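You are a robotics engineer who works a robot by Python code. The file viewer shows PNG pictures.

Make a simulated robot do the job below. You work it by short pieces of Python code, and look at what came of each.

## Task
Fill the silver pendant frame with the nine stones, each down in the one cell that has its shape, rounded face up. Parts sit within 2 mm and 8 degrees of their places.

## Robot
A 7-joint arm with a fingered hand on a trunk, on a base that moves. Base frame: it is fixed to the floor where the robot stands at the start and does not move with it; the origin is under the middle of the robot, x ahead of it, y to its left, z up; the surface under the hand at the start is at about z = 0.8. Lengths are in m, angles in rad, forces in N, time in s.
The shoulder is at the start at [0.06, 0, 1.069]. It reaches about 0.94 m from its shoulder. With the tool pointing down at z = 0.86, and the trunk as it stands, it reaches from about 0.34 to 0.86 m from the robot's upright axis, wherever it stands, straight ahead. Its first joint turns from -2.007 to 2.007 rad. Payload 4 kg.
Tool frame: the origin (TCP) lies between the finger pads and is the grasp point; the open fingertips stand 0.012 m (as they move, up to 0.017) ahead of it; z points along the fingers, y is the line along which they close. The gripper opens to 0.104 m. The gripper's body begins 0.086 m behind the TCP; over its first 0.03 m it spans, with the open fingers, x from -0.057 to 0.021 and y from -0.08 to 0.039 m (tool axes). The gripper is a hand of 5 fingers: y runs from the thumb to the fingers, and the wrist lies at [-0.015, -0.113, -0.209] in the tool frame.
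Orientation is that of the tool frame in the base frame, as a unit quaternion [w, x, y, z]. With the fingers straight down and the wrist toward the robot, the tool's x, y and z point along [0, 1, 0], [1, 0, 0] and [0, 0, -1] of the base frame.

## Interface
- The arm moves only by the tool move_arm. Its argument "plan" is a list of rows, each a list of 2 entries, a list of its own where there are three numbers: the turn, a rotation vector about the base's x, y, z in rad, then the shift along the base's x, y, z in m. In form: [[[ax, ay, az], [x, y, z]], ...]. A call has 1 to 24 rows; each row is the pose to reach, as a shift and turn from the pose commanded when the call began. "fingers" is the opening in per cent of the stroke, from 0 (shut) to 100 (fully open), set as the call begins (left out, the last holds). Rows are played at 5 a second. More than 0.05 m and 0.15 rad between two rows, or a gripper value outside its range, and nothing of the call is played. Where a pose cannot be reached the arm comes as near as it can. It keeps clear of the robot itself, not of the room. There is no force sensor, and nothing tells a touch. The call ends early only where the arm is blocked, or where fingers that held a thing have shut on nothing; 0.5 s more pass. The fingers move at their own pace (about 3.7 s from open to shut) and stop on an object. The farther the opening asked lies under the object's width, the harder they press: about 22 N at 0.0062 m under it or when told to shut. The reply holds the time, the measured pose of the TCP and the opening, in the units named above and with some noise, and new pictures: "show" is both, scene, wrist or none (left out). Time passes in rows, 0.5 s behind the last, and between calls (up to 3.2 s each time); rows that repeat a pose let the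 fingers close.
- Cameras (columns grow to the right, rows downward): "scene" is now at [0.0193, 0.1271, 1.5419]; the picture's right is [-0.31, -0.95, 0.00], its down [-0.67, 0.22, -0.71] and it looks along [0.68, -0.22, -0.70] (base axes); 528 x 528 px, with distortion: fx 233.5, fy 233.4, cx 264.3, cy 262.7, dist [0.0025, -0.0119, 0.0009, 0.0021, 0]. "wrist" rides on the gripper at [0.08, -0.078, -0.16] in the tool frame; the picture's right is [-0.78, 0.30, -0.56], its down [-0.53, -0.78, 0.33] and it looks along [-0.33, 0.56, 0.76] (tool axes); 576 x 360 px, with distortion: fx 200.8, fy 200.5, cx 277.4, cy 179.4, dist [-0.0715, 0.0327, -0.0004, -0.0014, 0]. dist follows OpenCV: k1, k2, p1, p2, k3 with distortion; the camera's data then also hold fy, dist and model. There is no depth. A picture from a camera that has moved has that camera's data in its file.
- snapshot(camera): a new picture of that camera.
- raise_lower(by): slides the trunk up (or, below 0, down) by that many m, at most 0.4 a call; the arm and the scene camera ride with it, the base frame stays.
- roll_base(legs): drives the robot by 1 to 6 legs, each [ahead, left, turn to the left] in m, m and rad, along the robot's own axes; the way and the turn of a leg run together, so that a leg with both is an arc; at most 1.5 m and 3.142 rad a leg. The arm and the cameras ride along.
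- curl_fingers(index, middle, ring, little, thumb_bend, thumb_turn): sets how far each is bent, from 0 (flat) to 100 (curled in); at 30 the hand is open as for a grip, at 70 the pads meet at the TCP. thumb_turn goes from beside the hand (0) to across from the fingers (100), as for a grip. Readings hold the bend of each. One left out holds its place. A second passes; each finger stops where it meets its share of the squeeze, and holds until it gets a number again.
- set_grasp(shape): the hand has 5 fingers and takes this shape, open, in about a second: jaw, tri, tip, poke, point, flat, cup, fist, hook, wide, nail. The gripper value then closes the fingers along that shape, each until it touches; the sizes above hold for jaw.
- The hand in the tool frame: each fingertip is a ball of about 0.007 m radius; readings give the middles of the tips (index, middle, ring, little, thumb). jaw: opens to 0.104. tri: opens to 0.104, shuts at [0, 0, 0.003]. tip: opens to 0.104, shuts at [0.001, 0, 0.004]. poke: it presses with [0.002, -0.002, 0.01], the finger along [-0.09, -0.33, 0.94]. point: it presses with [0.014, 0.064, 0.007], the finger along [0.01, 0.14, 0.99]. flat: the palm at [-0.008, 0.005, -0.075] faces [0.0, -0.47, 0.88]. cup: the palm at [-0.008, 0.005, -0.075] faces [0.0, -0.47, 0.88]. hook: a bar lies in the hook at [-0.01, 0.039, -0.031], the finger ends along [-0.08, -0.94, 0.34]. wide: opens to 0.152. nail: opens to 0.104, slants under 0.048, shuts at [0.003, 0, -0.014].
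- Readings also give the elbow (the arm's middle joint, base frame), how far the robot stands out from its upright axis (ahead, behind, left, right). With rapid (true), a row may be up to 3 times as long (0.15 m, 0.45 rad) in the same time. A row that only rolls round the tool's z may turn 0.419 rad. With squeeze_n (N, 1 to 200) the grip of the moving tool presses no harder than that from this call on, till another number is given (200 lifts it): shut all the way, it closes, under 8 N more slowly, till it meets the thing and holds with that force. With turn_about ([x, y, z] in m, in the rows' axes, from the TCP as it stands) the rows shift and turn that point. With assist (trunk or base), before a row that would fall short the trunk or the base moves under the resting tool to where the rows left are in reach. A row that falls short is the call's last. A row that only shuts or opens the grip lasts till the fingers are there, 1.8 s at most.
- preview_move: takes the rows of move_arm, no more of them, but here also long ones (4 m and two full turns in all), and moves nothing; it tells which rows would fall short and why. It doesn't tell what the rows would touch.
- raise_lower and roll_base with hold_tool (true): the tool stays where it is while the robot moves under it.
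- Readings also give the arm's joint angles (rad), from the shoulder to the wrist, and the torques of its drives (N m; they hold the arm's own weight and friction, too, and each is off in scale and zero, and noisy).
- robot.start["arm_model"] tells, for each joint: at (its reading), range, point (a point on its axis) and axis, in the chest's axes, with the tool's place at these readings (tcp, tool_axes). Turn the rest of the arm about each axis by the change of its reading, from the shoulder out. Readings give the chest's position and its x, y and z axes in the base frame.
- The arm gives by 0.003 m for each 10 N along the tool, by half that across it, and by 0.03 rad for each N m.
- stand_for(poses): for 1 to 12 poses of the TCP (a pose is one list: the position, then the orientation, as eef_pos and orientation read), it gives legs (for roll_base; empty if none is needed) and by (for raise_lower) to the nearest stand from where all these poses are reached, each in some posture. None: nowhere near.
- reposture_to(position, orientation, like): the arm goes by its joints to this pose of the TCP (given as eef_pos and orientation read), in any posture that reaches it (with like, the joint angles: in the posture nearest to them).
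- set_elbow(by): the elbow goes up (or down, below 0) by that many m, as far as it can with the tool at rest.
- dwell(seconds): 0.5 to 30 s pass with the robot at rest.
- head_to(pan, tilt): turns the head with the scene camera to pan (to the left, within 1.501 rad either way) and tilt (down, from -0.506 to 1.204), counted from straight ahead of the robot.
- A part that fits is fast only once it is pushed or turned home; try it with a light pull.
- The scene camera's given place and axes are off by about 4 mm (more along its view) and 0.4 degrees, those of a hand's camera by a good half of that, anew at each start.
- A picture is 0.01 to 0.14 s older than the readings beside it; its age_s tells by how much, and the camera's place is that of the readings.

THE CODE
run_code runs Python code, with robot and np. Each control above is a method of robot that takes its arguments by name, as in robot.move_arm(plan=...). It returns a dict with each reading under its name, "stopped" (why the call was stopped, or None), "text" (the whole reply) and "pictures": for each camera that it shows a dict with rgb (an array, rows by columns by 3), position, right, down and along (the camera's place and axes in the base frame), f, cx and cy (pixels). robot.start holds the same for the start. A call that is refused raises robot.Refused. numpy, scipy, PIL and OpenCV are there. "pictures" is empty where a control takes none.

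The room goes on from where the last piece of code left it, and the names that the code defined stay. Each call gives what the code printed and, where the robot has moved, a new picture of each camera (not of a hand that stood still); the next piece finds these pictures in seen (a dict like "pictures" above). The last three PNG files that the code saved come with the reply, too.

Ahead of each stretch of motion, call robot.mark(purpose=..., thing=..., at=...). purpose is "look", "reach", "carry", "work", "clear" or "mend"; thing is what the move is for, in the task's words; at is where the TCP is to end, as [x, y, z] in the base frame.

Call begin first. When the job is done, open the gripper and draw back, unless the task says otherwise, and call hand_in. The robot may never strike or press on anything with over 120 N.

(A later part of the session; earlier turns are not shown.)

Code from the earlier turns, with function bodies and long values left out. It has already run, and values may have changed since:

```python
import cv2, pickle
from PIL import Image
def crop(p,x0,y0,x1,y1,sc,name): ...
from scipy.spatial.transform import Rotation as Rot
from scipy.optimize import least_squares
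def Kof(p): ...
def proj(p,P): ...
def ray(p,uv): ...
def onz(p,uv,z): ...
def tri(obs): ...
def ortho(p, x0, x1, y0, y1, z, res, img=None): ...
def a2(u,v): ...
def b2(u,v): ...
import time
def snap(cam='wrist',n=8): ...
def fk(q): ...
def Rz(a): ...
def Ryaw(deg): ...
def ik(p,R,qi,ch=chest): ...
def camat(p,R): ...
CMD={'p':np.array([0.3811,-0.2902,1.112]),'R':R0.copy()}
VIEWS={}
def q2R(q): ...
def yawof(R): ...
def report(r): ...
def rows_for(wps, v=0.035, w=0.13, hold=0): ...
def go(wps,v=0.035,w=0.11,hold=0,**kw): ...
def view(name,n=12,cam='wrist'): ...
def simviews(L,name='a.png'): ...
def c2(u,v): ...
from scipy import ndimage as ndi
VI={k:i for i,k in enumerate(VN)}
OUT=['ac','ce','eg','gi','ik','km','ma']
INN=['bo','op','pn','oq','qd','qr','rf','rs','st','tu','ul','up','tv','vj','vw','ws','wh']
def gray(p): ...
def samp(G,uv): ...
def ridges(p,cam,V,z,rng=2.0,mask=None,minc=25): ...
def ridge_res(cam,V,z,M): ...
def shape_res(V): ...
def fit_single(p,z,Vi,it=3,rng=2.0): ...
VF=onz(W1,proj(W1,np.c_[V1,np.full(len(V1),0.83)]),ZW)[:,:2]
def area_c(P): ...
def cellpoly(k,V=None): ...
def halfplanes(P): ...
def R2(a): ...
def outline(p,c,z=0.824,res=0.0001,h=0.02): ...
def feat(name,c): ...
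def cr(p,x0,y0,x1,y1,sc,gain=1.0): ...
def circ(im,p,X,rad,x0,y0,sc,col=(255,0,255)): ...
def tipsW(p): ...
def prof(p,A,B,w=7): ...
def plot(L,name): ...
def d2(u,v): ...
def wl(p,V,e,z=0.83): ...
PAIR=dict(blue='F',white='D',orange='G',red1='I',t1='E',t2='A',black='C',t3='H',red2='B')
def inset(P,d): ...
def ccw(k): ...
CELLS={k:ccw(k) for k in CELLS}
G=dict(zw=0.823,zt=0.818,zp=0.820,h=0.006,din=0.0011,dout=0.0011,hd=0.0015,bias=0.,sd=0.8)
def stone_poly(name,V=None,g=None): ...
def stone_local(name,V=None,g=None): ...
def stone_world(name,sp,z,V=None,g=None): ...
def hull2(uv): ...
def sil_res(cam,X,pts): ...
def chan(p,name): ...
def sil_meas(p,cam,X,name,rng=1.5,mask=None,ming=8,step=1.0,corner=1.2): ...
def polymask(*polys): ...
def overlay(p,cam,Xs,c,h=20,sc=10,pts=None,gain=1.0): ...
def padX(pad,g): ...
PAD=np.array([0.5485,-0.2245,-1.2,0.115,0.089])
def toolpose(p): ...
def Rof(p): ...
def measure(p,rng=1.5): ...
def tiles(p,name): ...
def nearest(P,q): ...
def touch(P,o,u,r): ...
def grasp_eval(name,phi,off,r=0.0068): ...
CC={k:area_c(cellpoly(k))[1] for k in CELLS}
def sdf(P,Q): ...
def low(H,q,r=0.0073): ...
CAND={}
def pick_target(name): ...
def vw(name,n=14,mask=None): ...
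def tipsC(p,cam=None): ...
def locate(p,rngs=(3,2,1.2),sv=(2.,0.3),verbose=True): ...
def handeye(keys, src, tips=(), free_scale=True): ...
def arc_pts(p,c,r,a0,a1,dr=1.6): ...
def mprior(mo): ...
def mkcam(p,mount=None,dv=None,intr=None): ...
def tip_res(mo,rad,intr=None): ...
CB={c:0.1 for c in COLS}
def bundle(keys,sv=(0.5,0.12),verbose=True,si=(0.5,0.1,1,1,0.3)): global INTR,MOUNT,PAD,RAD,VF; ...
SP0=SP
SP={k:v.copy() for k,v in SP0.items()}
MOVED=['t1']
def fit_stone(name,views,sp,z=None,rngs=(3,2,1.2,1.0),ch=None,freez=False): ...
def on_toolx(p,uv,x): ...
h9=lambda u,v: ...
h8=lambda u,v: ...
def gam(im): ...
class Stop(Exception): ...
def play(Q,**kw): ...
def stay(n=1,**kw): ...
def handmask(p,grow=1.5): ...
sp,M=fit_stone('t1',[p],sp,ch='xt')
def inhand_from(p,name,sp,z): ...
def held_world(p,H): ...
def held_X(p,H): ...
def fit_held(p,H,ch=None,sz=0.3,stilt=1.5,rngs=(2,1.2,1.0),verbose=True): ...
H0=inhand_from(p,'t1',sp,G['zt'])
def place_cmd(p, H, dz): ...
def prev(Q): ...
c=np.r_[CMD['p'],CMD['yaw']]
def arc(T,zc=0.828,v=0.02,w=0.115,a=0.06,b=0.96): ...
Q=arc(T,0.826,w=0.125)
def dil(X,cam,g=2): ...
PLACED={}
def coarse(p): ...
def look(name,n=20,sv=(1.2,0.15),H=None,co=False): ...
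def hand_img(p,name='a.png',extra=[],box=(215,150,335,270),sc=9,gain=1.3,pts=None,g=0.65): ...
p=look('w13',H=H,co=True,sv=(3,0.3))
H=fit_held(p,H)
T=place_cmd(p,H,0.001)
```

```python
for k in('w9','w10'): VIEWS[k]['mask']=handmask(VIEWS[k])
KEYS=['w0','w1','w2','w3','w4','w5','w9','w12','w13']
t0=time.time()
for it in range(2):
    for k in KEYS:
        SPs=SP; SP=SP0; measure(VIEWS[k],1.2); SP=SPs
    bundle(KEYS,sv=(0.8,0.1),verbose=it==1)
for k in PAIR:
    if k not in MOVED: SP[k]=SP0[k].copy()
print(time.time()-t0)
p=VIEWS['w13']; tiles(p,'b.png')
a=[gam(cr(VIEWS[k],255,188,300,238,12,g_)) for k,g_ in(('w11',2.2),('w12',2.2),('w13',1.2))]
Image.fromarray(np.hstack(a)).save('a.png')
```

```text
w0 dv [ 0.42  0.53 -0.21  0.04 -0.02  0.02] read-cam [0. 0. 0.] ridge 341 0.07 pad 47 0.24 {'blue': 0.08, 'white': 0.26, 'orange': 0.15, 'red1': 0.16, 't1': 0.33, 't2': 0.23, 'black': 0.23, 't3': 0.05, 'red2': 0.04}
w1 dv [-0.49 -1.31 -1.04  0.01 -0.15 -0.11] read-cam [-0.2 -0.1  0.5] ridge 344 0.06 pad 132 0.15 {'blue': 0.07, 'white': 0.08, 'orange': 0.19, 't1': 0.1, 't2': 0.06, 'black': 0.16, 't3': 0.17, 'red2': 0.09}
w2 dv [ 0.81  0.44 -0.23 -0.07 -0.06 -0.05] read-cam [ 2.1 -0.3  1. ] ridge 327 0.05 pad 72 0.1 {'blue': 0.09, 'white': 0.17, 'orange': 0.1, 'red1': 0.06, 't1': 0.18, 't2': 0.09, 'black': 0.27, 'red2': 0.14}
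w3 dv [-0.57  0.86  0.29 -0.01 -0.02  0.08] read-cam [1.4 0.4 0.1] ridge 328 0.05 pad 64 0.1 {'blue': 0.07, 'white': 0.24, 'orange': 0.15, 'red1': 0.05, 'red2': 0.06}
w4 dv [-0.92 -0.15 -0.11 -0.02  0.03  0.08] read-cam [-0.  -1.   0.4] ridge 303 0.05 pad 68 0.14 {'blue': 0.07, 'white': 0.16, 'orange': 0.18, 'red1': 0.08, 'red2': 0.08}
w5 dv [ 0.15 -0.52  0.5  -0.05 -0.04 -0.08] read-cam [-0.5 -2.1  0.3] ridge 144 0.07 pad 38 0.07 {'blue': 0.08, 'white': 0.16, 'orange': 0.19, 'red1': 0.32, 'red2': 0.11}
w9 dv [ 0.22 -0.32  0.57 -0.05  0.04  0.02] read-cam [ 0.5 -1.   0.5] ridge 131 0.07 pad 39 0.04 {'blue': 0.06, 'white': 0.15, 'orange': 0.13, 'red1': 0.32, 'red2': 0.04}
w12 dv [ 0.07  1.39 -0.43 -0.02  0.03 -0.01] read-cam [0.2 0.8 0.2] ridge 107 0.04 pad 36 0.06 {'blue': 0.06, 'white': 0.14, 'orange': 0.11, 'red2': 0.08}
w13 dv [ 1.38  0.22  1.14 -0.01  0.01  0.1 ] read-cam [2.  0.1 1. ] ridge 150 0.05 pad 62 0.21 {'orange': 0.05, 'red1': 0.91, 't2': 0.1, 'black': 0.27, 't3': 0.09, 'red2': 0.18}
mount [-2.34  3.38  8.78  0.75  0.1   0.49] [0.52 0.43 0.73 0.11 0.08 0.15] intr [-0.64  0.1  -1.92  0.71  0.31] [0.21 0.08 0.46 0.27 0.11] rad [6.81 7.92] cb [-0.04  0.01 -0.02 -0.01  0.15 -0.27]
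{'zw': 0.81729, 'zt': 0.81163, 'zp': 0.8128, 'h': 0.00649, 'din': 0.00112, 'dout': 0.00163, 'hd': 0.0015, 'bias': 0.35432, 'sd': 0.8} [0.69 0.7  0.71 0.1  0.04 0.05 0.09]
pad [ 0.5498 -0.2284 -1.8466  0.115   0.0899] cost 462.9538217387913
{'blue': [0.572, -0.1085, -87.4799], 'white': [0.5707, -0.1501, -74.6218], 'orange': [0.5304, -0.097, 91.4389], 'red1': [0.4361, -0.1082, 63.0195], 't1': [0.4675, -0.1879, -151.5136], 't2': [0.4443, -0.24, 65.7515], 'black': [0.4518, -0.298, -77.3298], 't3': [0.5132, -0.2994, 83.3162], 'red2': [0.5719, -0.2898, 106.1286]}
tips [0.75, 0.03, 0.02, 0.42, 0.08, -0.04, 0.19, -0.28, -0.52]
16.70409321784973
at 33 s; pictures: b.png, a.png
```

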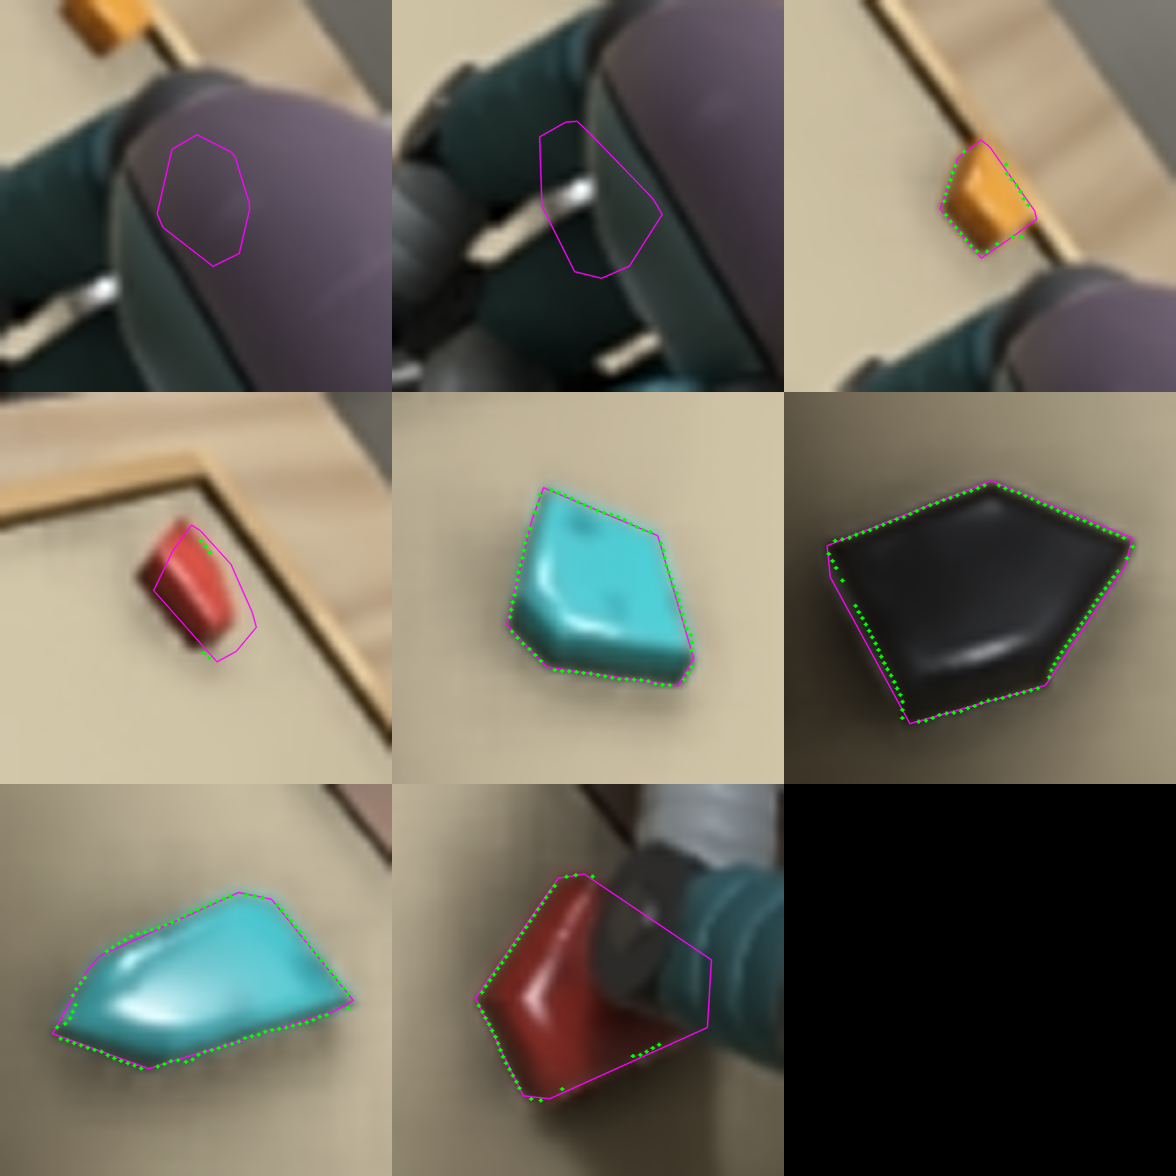

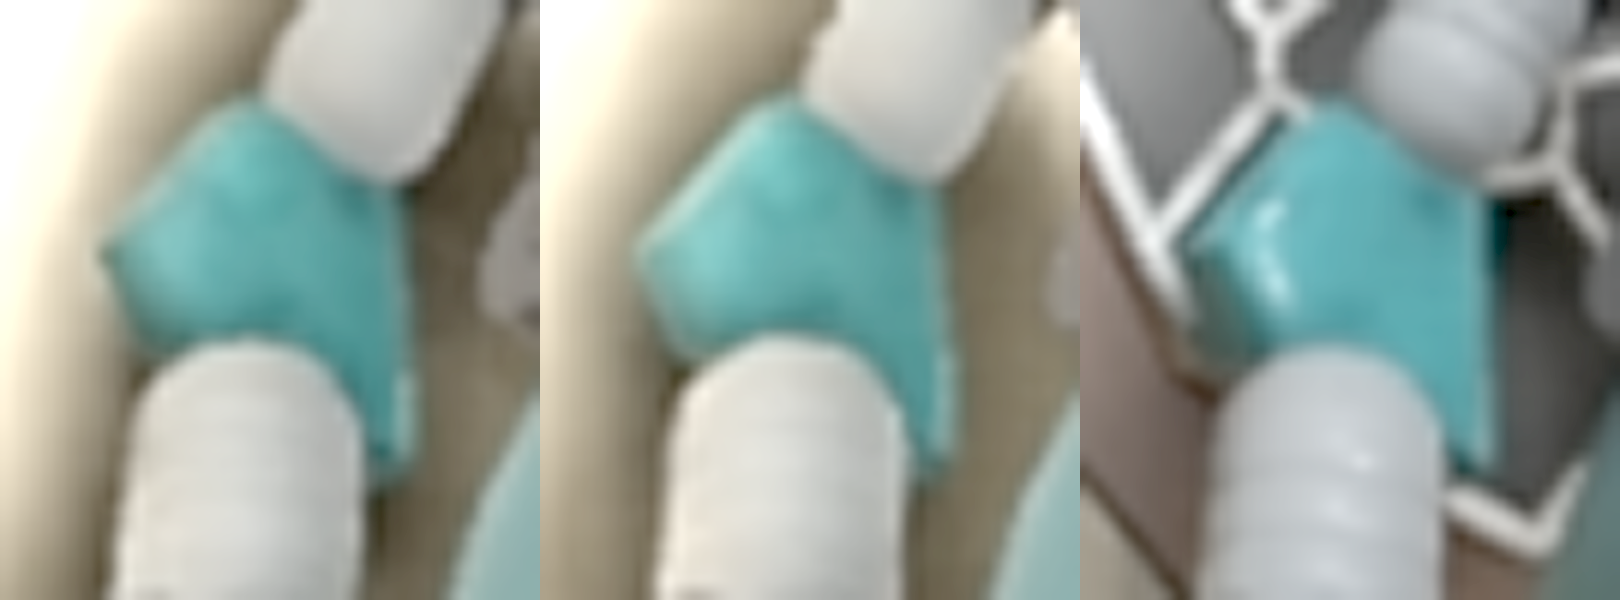

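```python
MOVED.append('red1')
for k in('w10','w11','w12','w13'):
    if 'red1' in VIEWS[k]['stones']: VIEWS[k]['stones'].remove('red1')
    locate(VIEWS[k],sv=(1.2,0.15))
def chan(p,name):
    key='c_'+name
    if key not in p:
        c=p['f32'].astype(float); R,Gc,B=c[...,0],c[...,1],c[...,2]
        f={'red':Gc,'t':R,'blue':R,'orange':B,'black':R,'white':R-B,'pad':Gc,'R':-R,'G':-Gc,'B':-B,'r':R,'g':Gc,'b':B,
           'xred':Gc-R,'xt':R-Gc,'xblue':R-B,'xorange':B-R,'xblack':R,'xwhite':-B}[name.rstrip('123')]
        p[key]=ndi.spline_filter(f,order=3)
    return p[key]
for ch in('xt','B','G'):
    sp_,M=fit_stone('t1',[VIEWS['w11']],sp,ch=ch); H0=inhand_from(VIEWS['w11'],'t1',sp_,G['zt']); print(H0['t'])
    for k in('w12','w13'):
        Hh=fit_held(VIEWS[k],H0,ch=ch,rngs=(1.2,1.0)); T=place_cmd(p,Hh,0.001)
    if ch=='B': H=Hh
hand_img(p,extra=[held_X(p,H)],pts=H['M'],box=(250,183,305,243),sc=16);
```

```text
dv [-1.6   1.41  2.33  0.11  0.09  0.07] n 115 339 ridge 0.059 cost 0.5
dv [-0.65  1.38  0.28  0.12  0.03  0.09] n 119 342 ridge 0.054 cost 0.51
dv [-0.62  2.12  0.66  0.17  0.09  0.11] n 106 321 ridge 0.049 cost 0.53
dv [ 1.36  0.06  1.37 -0.28  0.12  0.11] n 150 554 ridge 0.057 cost 0.71
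t1 fit [ 477.64 -124.5  -150.49   -0.  ] n [43] mad 0.09 mean -0.07
[ 0.00235672 -0.00063222 -0.00507692]
in-hand change (tool axes) [ 0.32 -0.   -0.06 -0.13 -1.27 -1.04] n 41 mad 0.08
stone off cell mm [ 0.66 -1.96  2.75] turn -0.01 tilt [-0.8 -0.4]
in-hand change (tool axes) [-0.12  0.15 -0.01  0.5  -0.48  2.73] n 34 mad 0.07
stone off cell mm [ 0.97 -1.72  2.7 ] turn -3.78 tilt [-0.3  0.5]
t1 fit [ 479.01 -125.56 -152.82   -0.  ] n [40] mad 0.15 mean -0.19
[ 0.00238565  0.00110504 -0.00508519]
in-hand change (tool axes) [-0.01  0.27  0.1   6.71  2.87  0.86] n 40 mad 0.08
stone off cell mm [ 0.12 -0.52  2.62] turn -4.24 tilt [0.7 7.5]
in-hand change (tool axes) [-0.41 -0.76  0.14  0.41  3.81 -1.95] n 36 mad 0.07
stone off cell mm [ 0.65 -0.97  2.57] turn -1.45 tilt [3.8 2. ]
t1 fit [ 479.07 -125.65 -153.03   -0.  ] n [38] mad 0.15 mean -0.19
[ 0.00235424  0.00120288 -0.00508566]
in-hand change (tool axes) [0.02 0.19 0.1  6.8  2.83 0.72] n 39 mad 0.08
stone off cell mm [ 0.12 -0.51  2.62] turn -4.31 tilt [0.6 7.6]
in-hand change (tool axes) [-0.41 -0.78  0.14  0.53  4.33 -2.3 ] n 38 mad 0.07
stone off cell mm [ 0.61 -0.9   2.56] turn -1.31 tilt [4.2 2.3]
at 33 s; pictures: a.png
```

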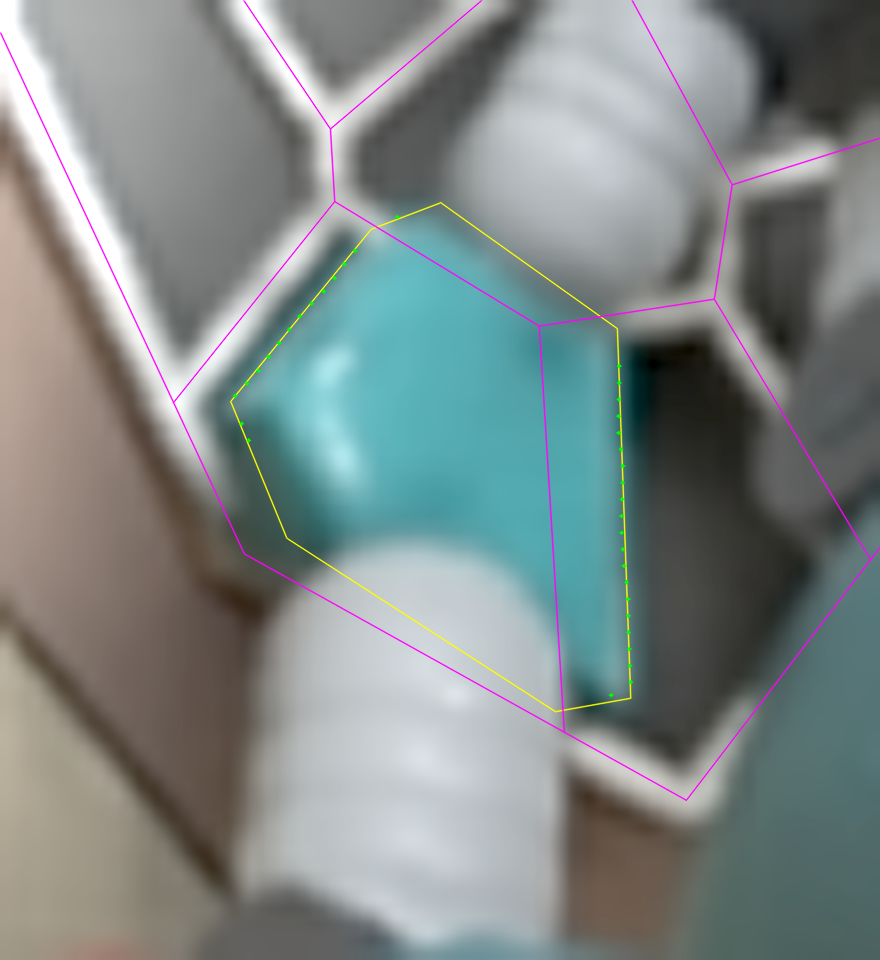

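```python
sp_,M=fit_stone('t1',[VIEWS['w11']],sp,ch='xt'); H0=inhand_from(VIEWS['w11'],'t1',sp_,G['zt'])
def edge_report(p,X,ch,rng=1.5):
    cam=mkcam(p); Hh=hull2(proj(cam,X)); n,o=halfplanes(Hh); M=sil_meas(p,cam,X,ch,rng,None,ming=3); D=M@n.T-o; idx=D.argmax(1); out=[]
    for i in range(len(Hh)):
        m=idx==i
        if m.sum()<5: continue
        t=M[m]@np.array([-n[i,1],n[i,0]]); t=t-t.mean(); a,b=np.polyfit(t,D[m,i],1)
        out.append(f"n{np.degrees(np.arctan2(-n[i,1],n[i,0])):.0f}: k={m.sum()} off={b:.2f} ang={np.degrees(a):.1f} sd={np.std(D[m,i]-a*t):.2f}")
    print(ch,' | '.join(out))
for ch in('G','xt'):
    for k in('w11','w12','w13'):
        print(k,end=' '); edge_report(VIEWS[k],held_X(VIEWS[k],H0),ch)
```

```text
t1 fit [ 477.64 -124.5  -150.49   -0.  ] n [43] mad 0.09 mean -0.07
w11 G n141: k=8 off=0.55 ang=-1.2 sd=0.03 | n3: k=21 off=0.22 ang=0.7 sd=0.12
w12 G n-156: k=7 off=0.68 ang=-1.0 sd=0.08 | n141: k=12 off=0.76 ang=-1.6 sd=0.04 | n3: k=21 off=0.24 ang=1.3 sd=0.12
w13 G n141: k=12 off=-0.06 ang=-0.3 sd=0.06 | n57: k=12 off=-0.54 ang=-1.2 sd=0.19 | n3: k=21 off=0.17 ang=-0.7 sd=0.07
w11 xt n-156: k=7 off=-0.08 ang=-0.9 sd=0.06 | n141: k=12 off=-0.05 ang=-1.8 sd=0.10 | n57: k=12 off=-0.36 ang=-2.8 sd=0.15 | n3: k=21 off=-0.04 ang=0.6 sd=0.06
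w12 xt n-156: k=7 off=0.35 ang=0.8 sd=0.04 | n141: k=12 off=0.32 ang=0.3 sd=0.10 | n57: k=12 off=-0.43 ang=-1.7 sd=0.13 | n3: k=21 off=-0.04 ang=0.9 sd=0.13
w13 xt n141: k=12 off=-0.05 ang=-4.2 sd=0.08 | n57: k=12 off=-0.48 ang=-2.3 sd=0.12 | n3: k=21 off=0.07 ang=-1.3 sd=0.13
at 33 s; pictures: none, as the robot has not moved
```

```python
H=dict(H0); H['t']=H0['t']+[0,-0.0003,0]; H['R']=Rz(np.radians(1.2))@H0['R']
T=place_cmd(p,H,0.0007); print(T-np.r_[CMD['p'],CMD['yaw']])
r=go([T],v=0.002)
p=look('w14',H=H,co=True); T=place_cmd(p,H,-0.002)
edge_report(p,held_X(p,H0),'G')
hand_img(p,extra=[held_X(p,H)],box=(250,183,305,243),sc=16);
```

```text
stone off cell mm [ 0.98 -2.17  2.7 ] turn -2.25 tilt [0.4 0.2]
[-1.04734156e-03  2.23683671e-03 -1.99609959e-03  2.25195941e+00]
t 33.3 stopped None pos [0.5574, -0.2474, 0.8144] err mm [ 0.9 -0.1  1.8] rot err deg [-0.25  0.07 -0.25] w 0.0147
  bend [73.0, 100.0, 100.0, 100.0, 50.0, 100.0] tips [[0.0033, 0.0139, -0.0135], [-0.0074, -0.0016, -0.0573], [-0.025, -0.0046, -0.0639], [-0.0366, -0.0063, -0.0689], [0.003, -0.0157, -0.0148]] 
  q [0.829, 1.398, 0.857, 0.73, -0.407, 1.686, -2.293] tau [-0.24, -21.83, 3.72, -3.88, 0.62, 0.66, 0.02] chest [0.003, -0.001, 1.0704] base [-0.0001, -0.0015, 0.005]
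settled err mm [-0.49  0.16 -0.62] deg [-0.21  0.17 -0.2 ]
[1.  0.5 0.  0.  0.  0. ]
dv [ 1.03 -0.56  1.69 -0.19  0.14  0.12] n 138 543 ridge 0.043 cost 0.75
vision tcp [ 0.557  -0.2477  0.8137] err [ 0.54 -0.4   1.07] rot [-0.4   0.3  -0.08]
stone off cell mm [0.55 0.95 1.49] turn 0.1 tilt [0.4 0.1]
G n-156: k=7 off=0.49 ang=-0.9 sd=0.03 | n141: k=11 off=-0.48 ang=-3.0 sd=0.16 | n57: k=12 off=-0.54 ang=-1.6 sd=0.18 | n3: k=21 off=0.16 ang=-0.5 sd=0.08
at 33 s; pictures: scene, wrist, a.png
```

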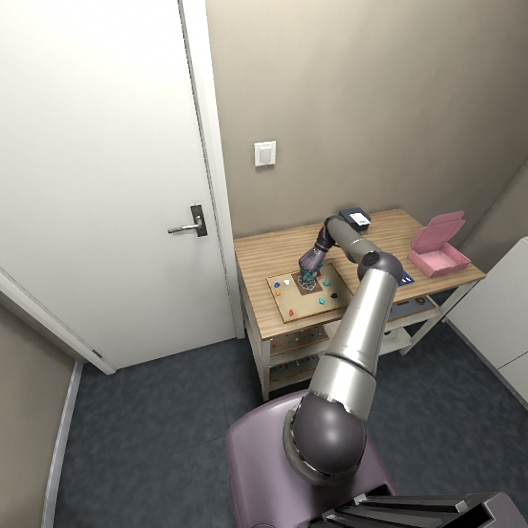

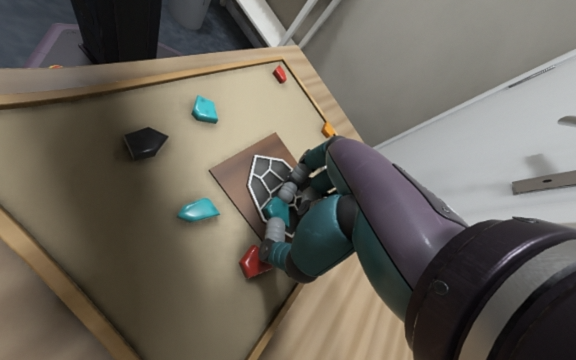

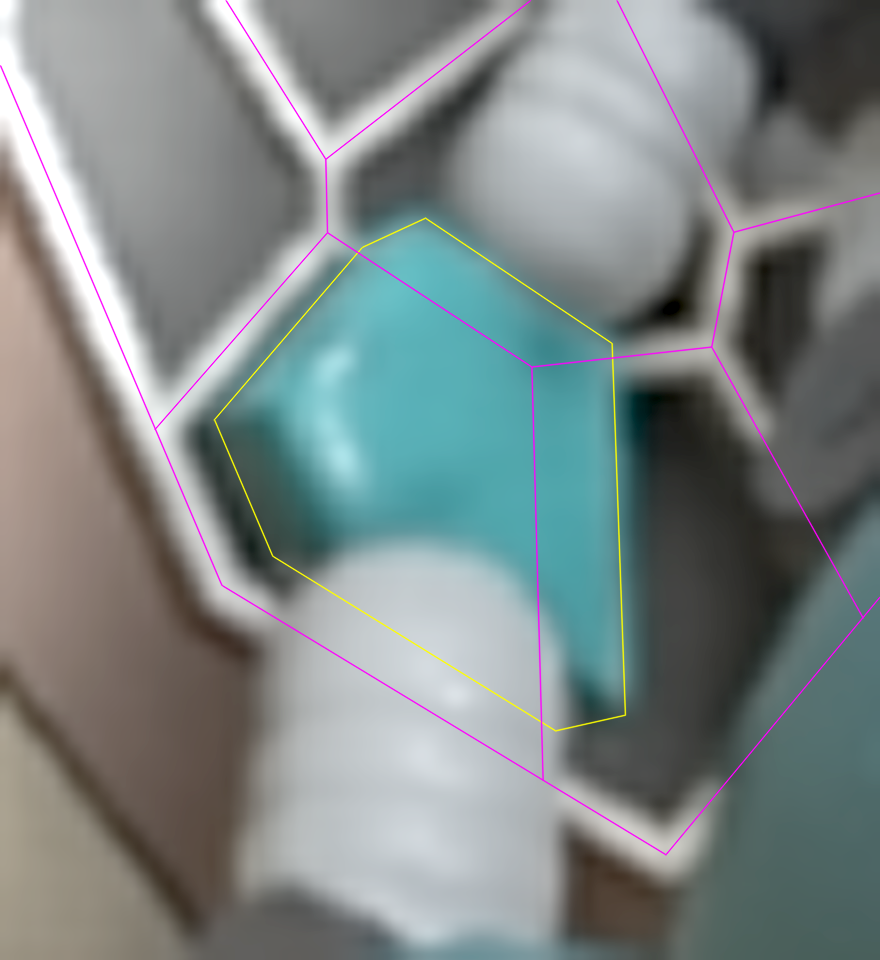

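```python
T=place_cmd(p,H,0.0003); T2=T-[0,0,0.0013,0]
r=go([T,T2],v=0.0015)
p=look('w15',H=H,co=True); T=place_cmd(p,H,-0.002)
edge_report(p,held_X(p,H0),'G')
hand_img(p,extra=[held_X(p,H)],box=(250,183,305,243),sc=16);
```

```text
stone off cell mm [0.55 0.95 1.49] turn 0.1 tilt [0.4 0.1]
t 33.9 stopped None pos [0.559, -0.2479, 0.8125] err mm [3.1 0.3 2.4] rot err deg [-0.14  0.09 -0.04] w 0.0148
  bend [73.0, 100.0, 100.0, 100.0, 50.0, 100.0] tips [[0.0033, 0.0139, -0.0135], [-0.0074, -0.0016, -0.0573], [-0.025, -0.0046, -0.0639], [-0.0366, -0.0063, -0.0689], [0.003, -0.0157, -0.0148]] 
  q [0.827, 1.401, 0.855, 0.724, -0.407, 1.688, -2.297] tau [0.67, -21.47, 3.34, -4.55, 0.49, 0.58, 0.0] chest [0.003, -0.001, 1.0704] base [-0.0001, -0.0015, 0.005]
settled err mm [-0.24 -0.47  1.46] deg [-0.1   0.18 -0.07]
[1. 1. 0. 0. 0. 0.]
dv [ 1.09  0.51  0.58 -0.28  0.12  0.25] n 124 528 ridge 0.039 cost 0.77
vision tcp [ 0.5568 -0.2482  0.8122] err [0.85 0.04 2.04] rot [-0.38  0.3   0.18]
stone off cell mm [ 0.32  0.43 -0.03] turn 0.26 tilt [0.4 0.1]
G n-156: k=6 off=-1.31 ang=0.7 sd=0.13 | n57: k=12 off=-0.47 ang=-1.5 sd=0.18 | n3: k=20 off=0.19 ang=-1.1 sd=0.09
at 34 s; pictures: scene, wrist, a.png
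```

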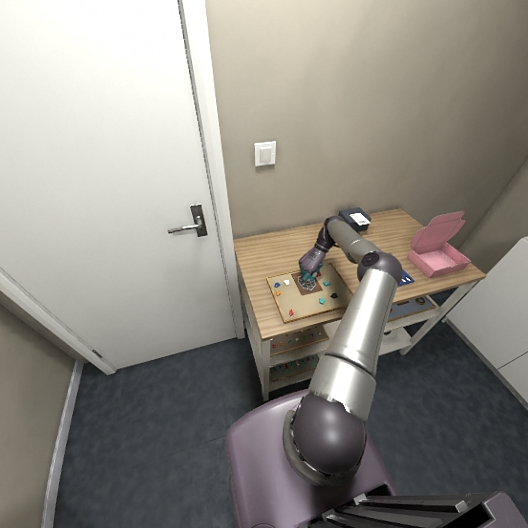

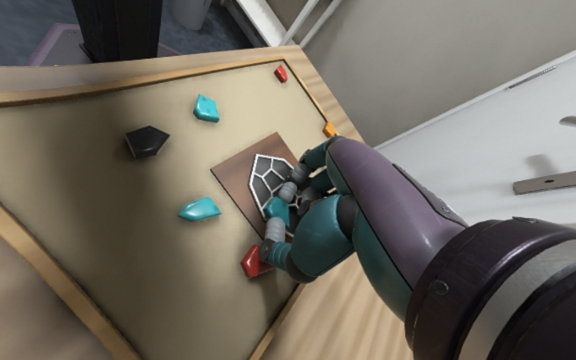

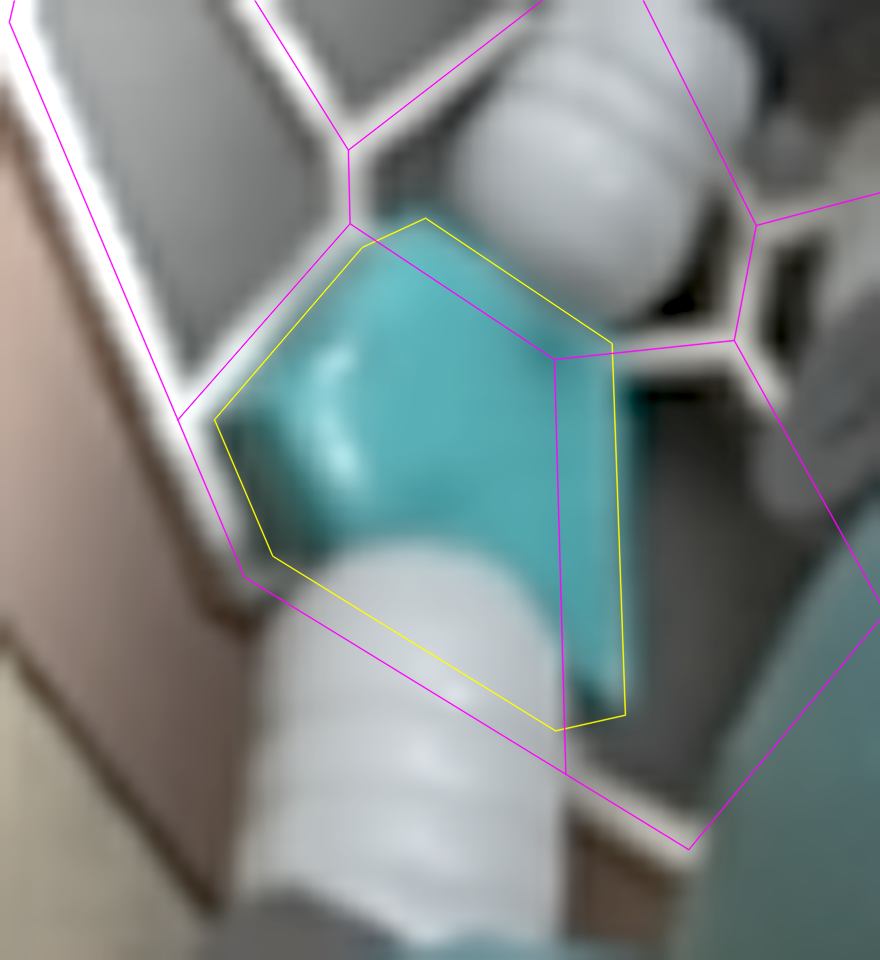

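```python
T=place_cmd(p,H,-0.0015)
r=go([T],v=0.001)
p=look('w16',H=H,co=True); T=place_cmd(p,H,-0.002)
edge_report(p,held_X(p,H0),'G')
hand_img(p,extra=[held_X(p,H)],box=(250,183,305,243),sc=16);
```

```text
stone off cell mm [ 0.32  0.43 -0.03] turn 0.26 tilt [0.4 0.1]
t 34.7 stopped None pos [0.5558, -0.2484, 0.8119] err mm [0.2 0.3 3.2] rot err deg [-0.05  0.22 -0.25] w 0.0152
  bend [73.0, 100.0, 100.0, 100.0, 50.0, 100.0] tips [[0.0033, 0.0139, -0.0135], [-0.0074, -0.0016, -0.0573], [-0.025, -0.0046, -0.0639], [-0.0366, -0.0063, -0.0689], [0.003, -0.0157, -0.0148]] 
  q [0.831, 1.401, 0.855, 0.726, -0.403, 1.686, -2.292] tau [-0.02, -20.07, 2.87, -4.12, 0.3, 0.38, 0.04] chest [0.0028, -0.0009, 1.0704] base [-0.0001, -0.0015, 0.005]
settled err mm [-0.2  -1.16  1.36] deg [-0.07  0.33 -0.22]
[1.  2.5 0.  0.  0.  0. ]
dv [ 0.89  1.26  1.87 -0.34  0.07  0.15] n 122 523 ridge 0.048 cost 0.77
vision tcp [ 0.5563 -0.2486  0.8119] err [0.69 0.1  3.23] rot [-0.42  0.39 -0.07]
stone off cell mm [-0.16  0.07 -0.3 ] turn -0.26 tilt [0.5 0.2]
G n57: k=12 off=-0.19 ang=-0.6 sd=0.18 | n3: k=21 off=0.35 ang=-2.2 sd=0.07
at 35 s; pictures: scene, wrist, a.png
```

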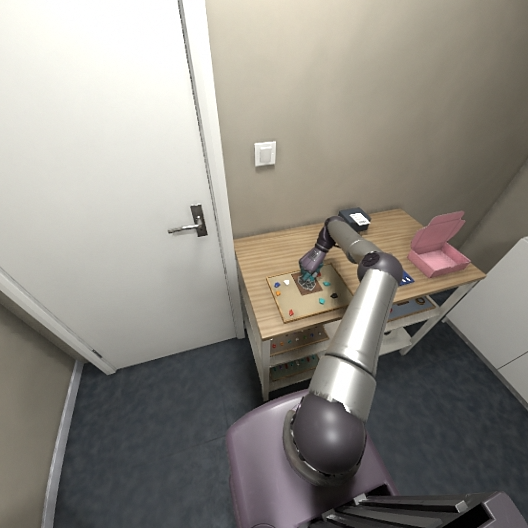

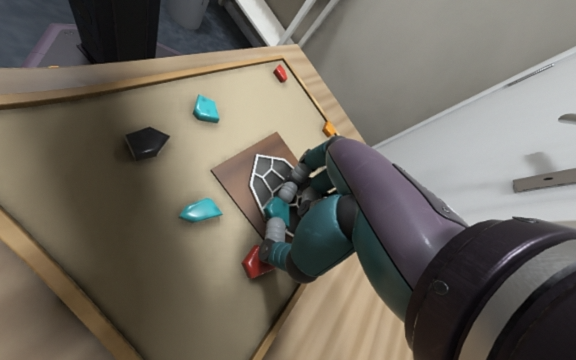

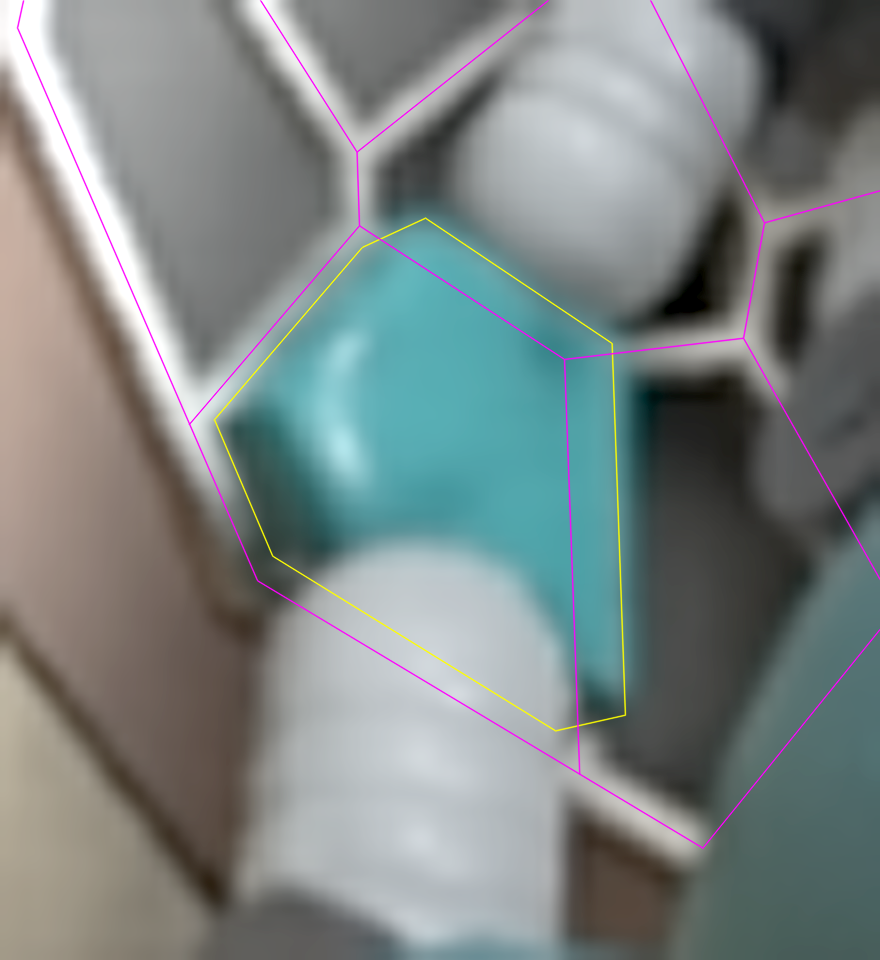

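```python
c=CMD['p']
robot.mark(purpose='clear',thing='turquoise stone in the right cell',at=[c[0],c[1],c[2]+0.0015])
r=go([(c[0],c[1],c[2]+0.0015,CMD['yaw'])],hold=2,fingers=22)
p=look('w17',H=H,co=True)
seat=np.r_[CC['E'],0]
for dz in(-0.003,0): 
    edge_report(p,stone_world('t1',seat,G['zw']+dz),'G',2.5)
hand_img(p,extra=[stone_world('t1',seat,G['zw']-0.003)],box=(250,183,305,243),sc=16);
```

```text
t 35.9 stopped None pos [0.5568, -0.2484, 0.8111] err mm [1.2 0.3 0.9] rot err deg [-0.05  0.22 -0.25] w 0.0223
  bend [72.0, 95.0, 98.0, 99.0, 50.0, 100.0] tips [[0.0024, 0.0181, -0.0141], [-0.0082, -0.0035, -0.0514], [-0.0257, -0.0074, -0.0594], [-0.0361, -0.0079, -0.066], [0.0028, -0.0189, -0.0145]] 
  q [0.833, 1.401, 0.853, 0.73, -0.405, 1.682, -2.292] tau [0.31, -22.6, 4.06, -4.08, 0.73, 0.55, 0.06] chest [0.003, -0.0011, 1.0704] base [-0.0001, -0.0015, 0.005]
settled err mm [ 0.22 -0.62  0.02] deg [-0.06  0.28 -0.21]
[0. 1. 0. 0. 0. 0.]
dv [-0.07  0.35  0.91 -0.33  0.11  0.17] n 125 523 ridge 0.042 cost 0.78
vision tcp [ 0.5558 -0.249   0.8111] err [ 0.15 -0.27  0.93] rot [-0.4   0.39 -0.04]
G n-121: k=5 off=1.67 ang=1.6 sd=0.04 | n-156: k=7 off=0.76 ang=0.7 sd=0.06 | n140: k=11 off=1.23 ang=1.6 sd=0.07 | n57: k=13 off=0.09 ang=4.5 sd=0.61 | n2: k=21 off=1.18 ang=0.5 sd=0.16
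G n140: k=12 off=2.08 ang=0.9 sd=0.06 | n57: k=12 off=-1.43 ang=0.6 sd=0.03 | n3: k=21 off=-0.87 ang=0.5 sd=0.17
at 36 s; pictures: scene, wrist, a.png
```

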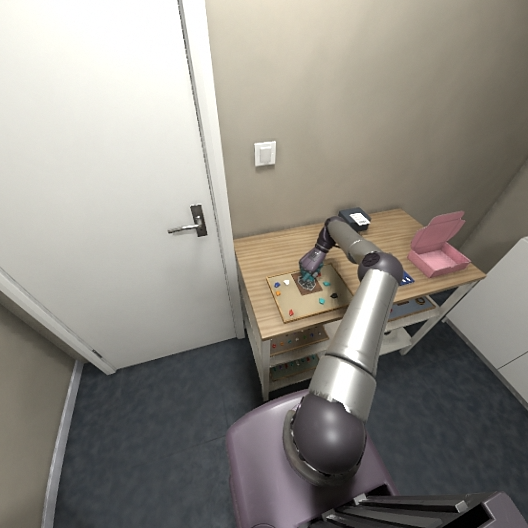

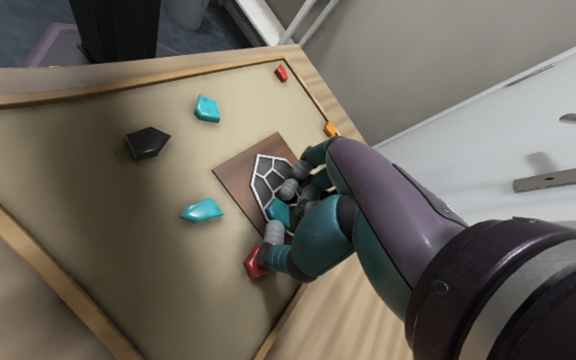

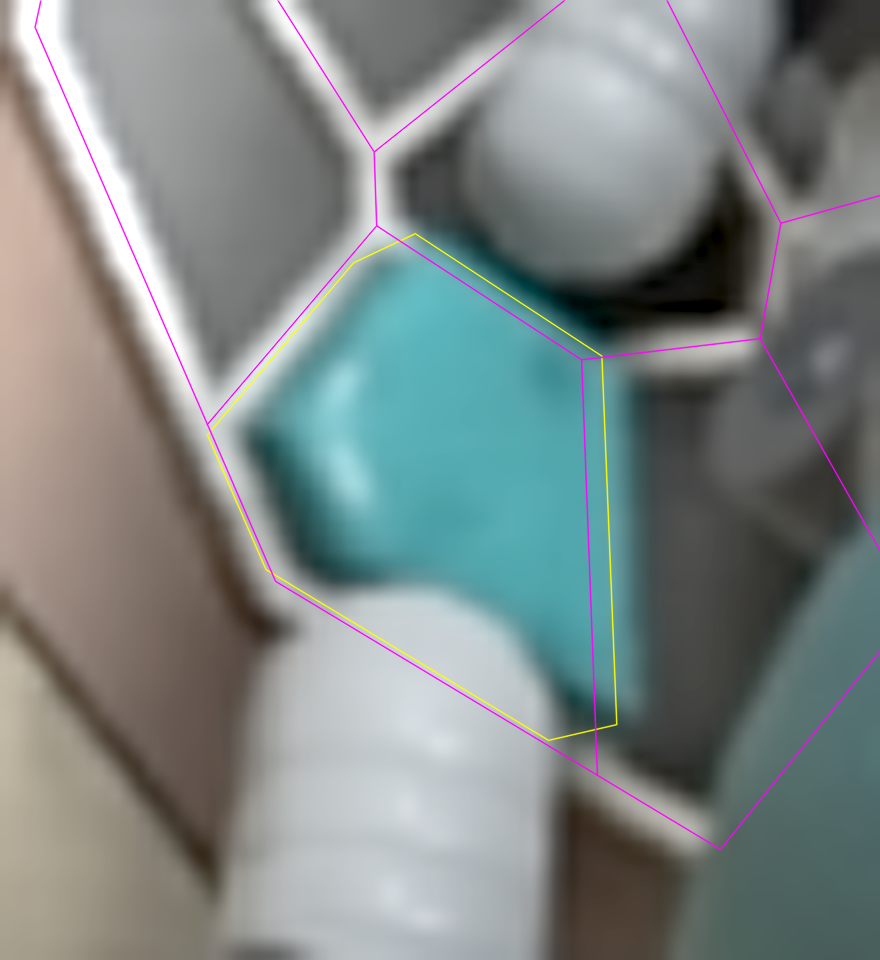

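```python
PLACED['t1']=(seat,G['zw']-0.002)
SP['red1'],M=fit_stone('red1',[VIEWS[k] for k in('w13','w14','w17')],SP['red1']+[-0.003,-0.001,0],rngs=(3,3,2,1.2,1.0))
Ws=[VIEWS['w9'],VIEWS['w12'],VIEWS['w17']]
Image.fromarray(np.hstack([overlay(q,mkcam(q),[stone_world('red1',SP['red1'],G['zt'])],proj(mkcam(q),np.r_[SP['red1'][:2],G['zt']]),25,9,gain=1.6 if q is not Ws[2] else 1) for q in Ws])).save('b.png')
Image.fromarray(np.hstack([ortho(mkcam(VIEWS[k]),0.50,0.64,-0.13,-0.06,G['zt'],0.0002,img=VIEWS[k]['rgb']) for k in('w2','w3','w4','w9')])).save('a.png')
```

```text
red1 fit [ 433.3  -111.78   56.67    0.  ] n [34, 34, 34] mad 0.06 mean 0.01
at 36 s; pictures: b.png, a.png
```

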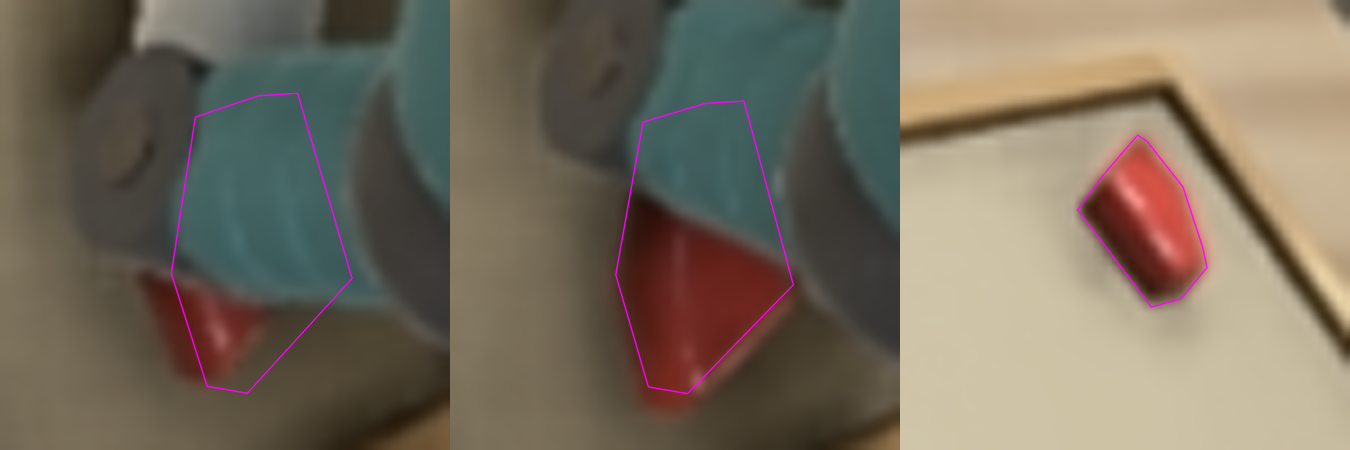

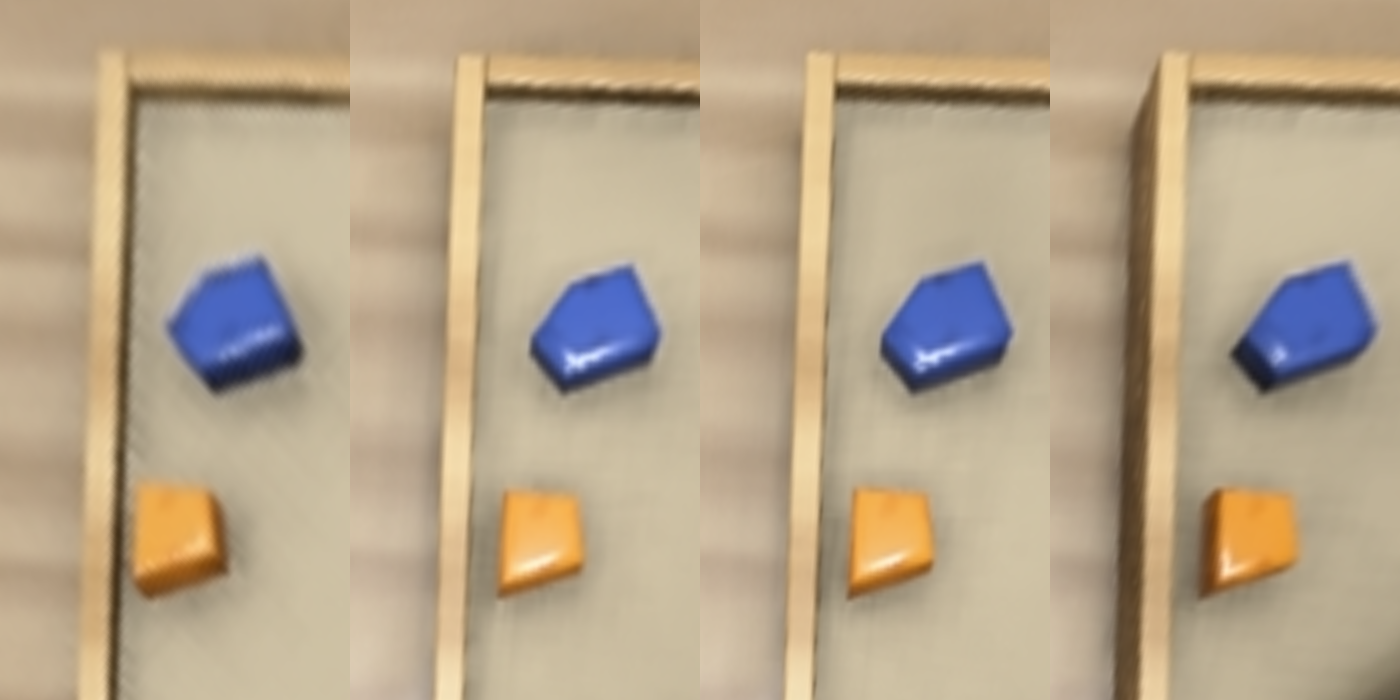

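```python
def heightmap(Q,skip=(),extra=()):
    Hh=np.zeros(Q.shape[:-1]); 
    Hh[sdf(hull2(padX(PAD,G)[:4,:2]),Q)<0]=0.0013
    Hh[sdf(np.array([[0.62,-0.0872],[0.411,-0.082],[0.404,-0.365],[0.613,-0.371]]),Q)>0]=0.0035
    for k in CELLS: Hh[np.abs(sdf(cellpoly(k),Q))<0.0009]=G['zw']-G['zt']
    for k in PAIR:
        if k in skip: continue
        sp,z=PLACED[k] if k in PLACED else ((np.r_[CC[PAIR[k]],0],G['zw']-0.002) if k in extra else (SP[k],G['zt']))
        d=-sdf(stone_poly(k)@R2(np.radians(sp[2])).T+sp[:2],Q); Hh=np.where(d>0,z-G['zt']+0.0062+0.002*(1-np.exp(-np.maximum(d,0)/0.0015)),Hh)
    return Hh
def need_height(xy,yaw,gap,skip=(),extra=()):
    # least height of the nail edges over the tray, index and thumb, for a gap between the nails
    u=np.array([np.cos(np.radians(yaw)),np.sin(np.radians(yaw))]); v=np.array([-u[1],u[0]]); out=[]
    S,L=np.meshgrid(np.arange(0,0.045,0.0005),np.arange(-0.01,0.0101,0.0005),indexing='ij')
    for sg,ch in((1,[(0,8.8,6.8),(14,15.8,7.8),(30,29,8.5)]),(-1,[(0,9.5,7.9),(21,18,10)])):
        U=np.full(S.shape,1.); ch=np.array(ch)*1e-3
        for s_ in np.linspace(0,ch[-1,0],25):
            z=np.interp(s_,ch[:,0],ch[:,1]); r_=np.interp(s_,ch[:,0],ch[:,2]); d=r_*r_-(S-0.0054-s_)**2-L**2; U=np.minimum(U,np.where(d>0,z-np.sqrt(np.abs(d)),1))
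        U=np.minimum(U,np.where((abs(L)<0.005)&(S<0.013),S*0.3,1))
        Q=xy+sg*(gap/2+S[...,None])*u+L[...,None]*v; out.append(round(float((heightmap(Q,skip,extra)-U).max()*1e3),1))
    return out
for nme in PAIR:
    if nme in PLACED: continue
    for g in CAND[nme][:2]:
        sp=SP[nme]; xy=sp[:2]+R2(np.radians(sp[2]))@(g['q1']+g['q2'])/2
        print(nme,'phi',g['phi'],[(round(g['phi']+sp[2]+d),g['phi']+d,need_height(xy,g['phi']+sp[2]+d,g['w']+0.009,[nme])) for d in(0,-180)])
```

```text
blue phi 104 [(17, 104, [0.0, 0.0]), (-163, -76, [0.0, 0.0])]
blue phi 32 [(-55, 32, [0.0, 0.7]), (-235, -148, [0.8, 0.0])]
white phi 164 [(89, 164, [0.7, 0.0]), (-91, -16, [0.0, 2.5])]
white phi 96 [(21, 96, [0.0, 0.0]), (-159, -84, [0.0, 0.0])]
orange phi 0 [(91, 0, [3.4, 0.0]), (-89, -180, [0.0, 3.4])]
orange phi 96 [(187, 96, [0.0, 0.0]), (7, -84, [0.0, 0.0])]
red1 phi 36 [(93, 36, [0.0, 0.0]), (-87, -144, [0.0, 0.0])]
red1 phi 20 [(77, 20, [0.0, 0.0]), (-103, -160, [0.0, 0.0])]
t2 phi 72 [(138, 72, [0.0, 0.0]), (-42, -108, [0.0, 0.0])]
t2 phi 168 [(234, 168, [0.0, 0.0]), (54, -12, [0.0, 0.0])]
black phi 72 [(-5, 72, [0.0, 0.0]), (-185, -108, [0.0, 0.0])]
black phi 92 [(15, 92, [0.0, 0.0]), (-165, -88, [0.0, 0.0])]
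t3 phi 80 [(163, 80, [0.0, 0.0]), (-17, -100, [0.0, 0.0])]
t3 phi 16 [(99, 16, [0.0, 0.0]), (-81, -164, [0.0, 0.0])]
red2 phi 164 [(270, 164, [0.0, 4.3]), (90, -16, [1.7, 0.0])]
red2 phi 64 [(170, 64, [0.0, 0.0]), (-10, -116, [0.0, 0.0])]
at 36 s; pictures: none, as the robot has not moved
```

```python
NC=np.array([0.0029,-0.0005,-0.0052])  # middle between the nail edges, tool frame
def pick_tcp(name,hn,d=0):
    xy,yaw=pick_target(name); yaw+=d
    return np.r_[np.r_[xy,G['zt']+hn]-Ryaw(yaw)@NC,yaw]
ERR=np.array([0,0.0005,0.0012,0])
def arc2(T,zc=0.828,v=0.028,w=0.125,vd=0.007,hold=0):
    c=np.r_[CMD['p'],CMD['yaw']]; D=np.linalg.norm((T-c)[:2])+abs(np.radians(T[3]-c[3]))*0.02
    A=c+min(0.1,0.0015/D)*(T-c); A[2]=max(c[2]+0.008,zc-0.007); B=T-min(0.1,0.0015/D)*(T-c); B[2]=max(T[2]+0.006,zc-0.008); Mid=(A+B)/2; Mid[2]=zc+0.006
    return rows_for([np.r_[A,0.008],np.r_[Mid,v],np.r_[B,v*0.8],np.r_[T,vd]],v,w,hold)
name='red1'; T=pick_tcp(name,0.0035)-ERR; print(T)
robot.mark(purpose='reach',thing='red stone for the bottom cell',at=T[:3].tolist())
Q=arc2(T); print(np.round(Q,4))
r=play(Q)
p=look('r1',co=False)
sp,M=fit_stone(name,[p],SP[name],ch='x'+name); fit_stone(name,[p],sp)
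hand_img(p,extra=[stone_world(name,sp,G['zt'])],pts=M[0]);
```

```text
[ 0.43314411 -0.11116647  0.80872806 92.67436185]
[[ 0.5551 -0.2481  0.8174  1.9682]
 [ 0.5513 -0.2439  0.8239  1.9572]
 [ 0.5348 -0.2253  0.8289  1.9098]
 [ 0.5125 -0.2002  0.8327  1.8455]
 [ 0.4932 -0.1786  0.834   1.7902]
 [ 0.4759 -0.1592  0.8328  1.7405]
 [ 0.458  -0.1391  0.8298  1.6891]
 [ 0.4431 -0.1224  0.8258  1.6462]
 [ 0.4348 -0.113   0.8213  1.6222]
 [ 0.4335 -0.1116  0.8146  1.6185]
 [ 0.4331 -0.1112  0.8087  1.6175]]
t 38.8 stopped None pos [0.4344, -0.1111, 0.8096] err mm [1.3 0.1 0.9] rot err deg [-0.23  0.22 -0.27] w 0.0223
  bend [72.0, 93.0, 95.0, 96.0, 50.0, 100.0] tips [[0.0024, 0.0181, -0.0141], [-0.0089, -0.0034, -0.0474], [-0.0248, -0.007, -0.0547], [-0.0361, -0.0081, -0.062], [0.0028, -0.0189, -0.0145]] 
  q [1.164, 1.086, 0.913, 1.728, -0.278, 0.962, -1.88] tau [0.53, -15.15, 5.2, -2.58, 0.69, 0.2, 0.0] chest [0.0019, -0.0007, 1.0696] base [-0.0001, -0.0015, 0.005]
settled err mm [-0.93 -0.73  1.16] deg [-0.08  0.07 -0.23]
dv [ 2.45  1.36  0.38 -0.14  0.19 -0.03] n 0 71 ridge None cost 0.45
vision tcp [ 0.4347 -0.1105  0.8103] err [1.52 0.63 1.54] rot [-0.23  0.26 -0.26]
red1 fit [ 433.87 -110.71   55.67   -0.  ] n [43] mad 0.1 mean -0.04
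red1 fit [ 433.57 -110.89   57.19    0.  ] n [37] mad 0.12 mean 0.05
at 39 s; pictures: scene, wrist, a.png
```

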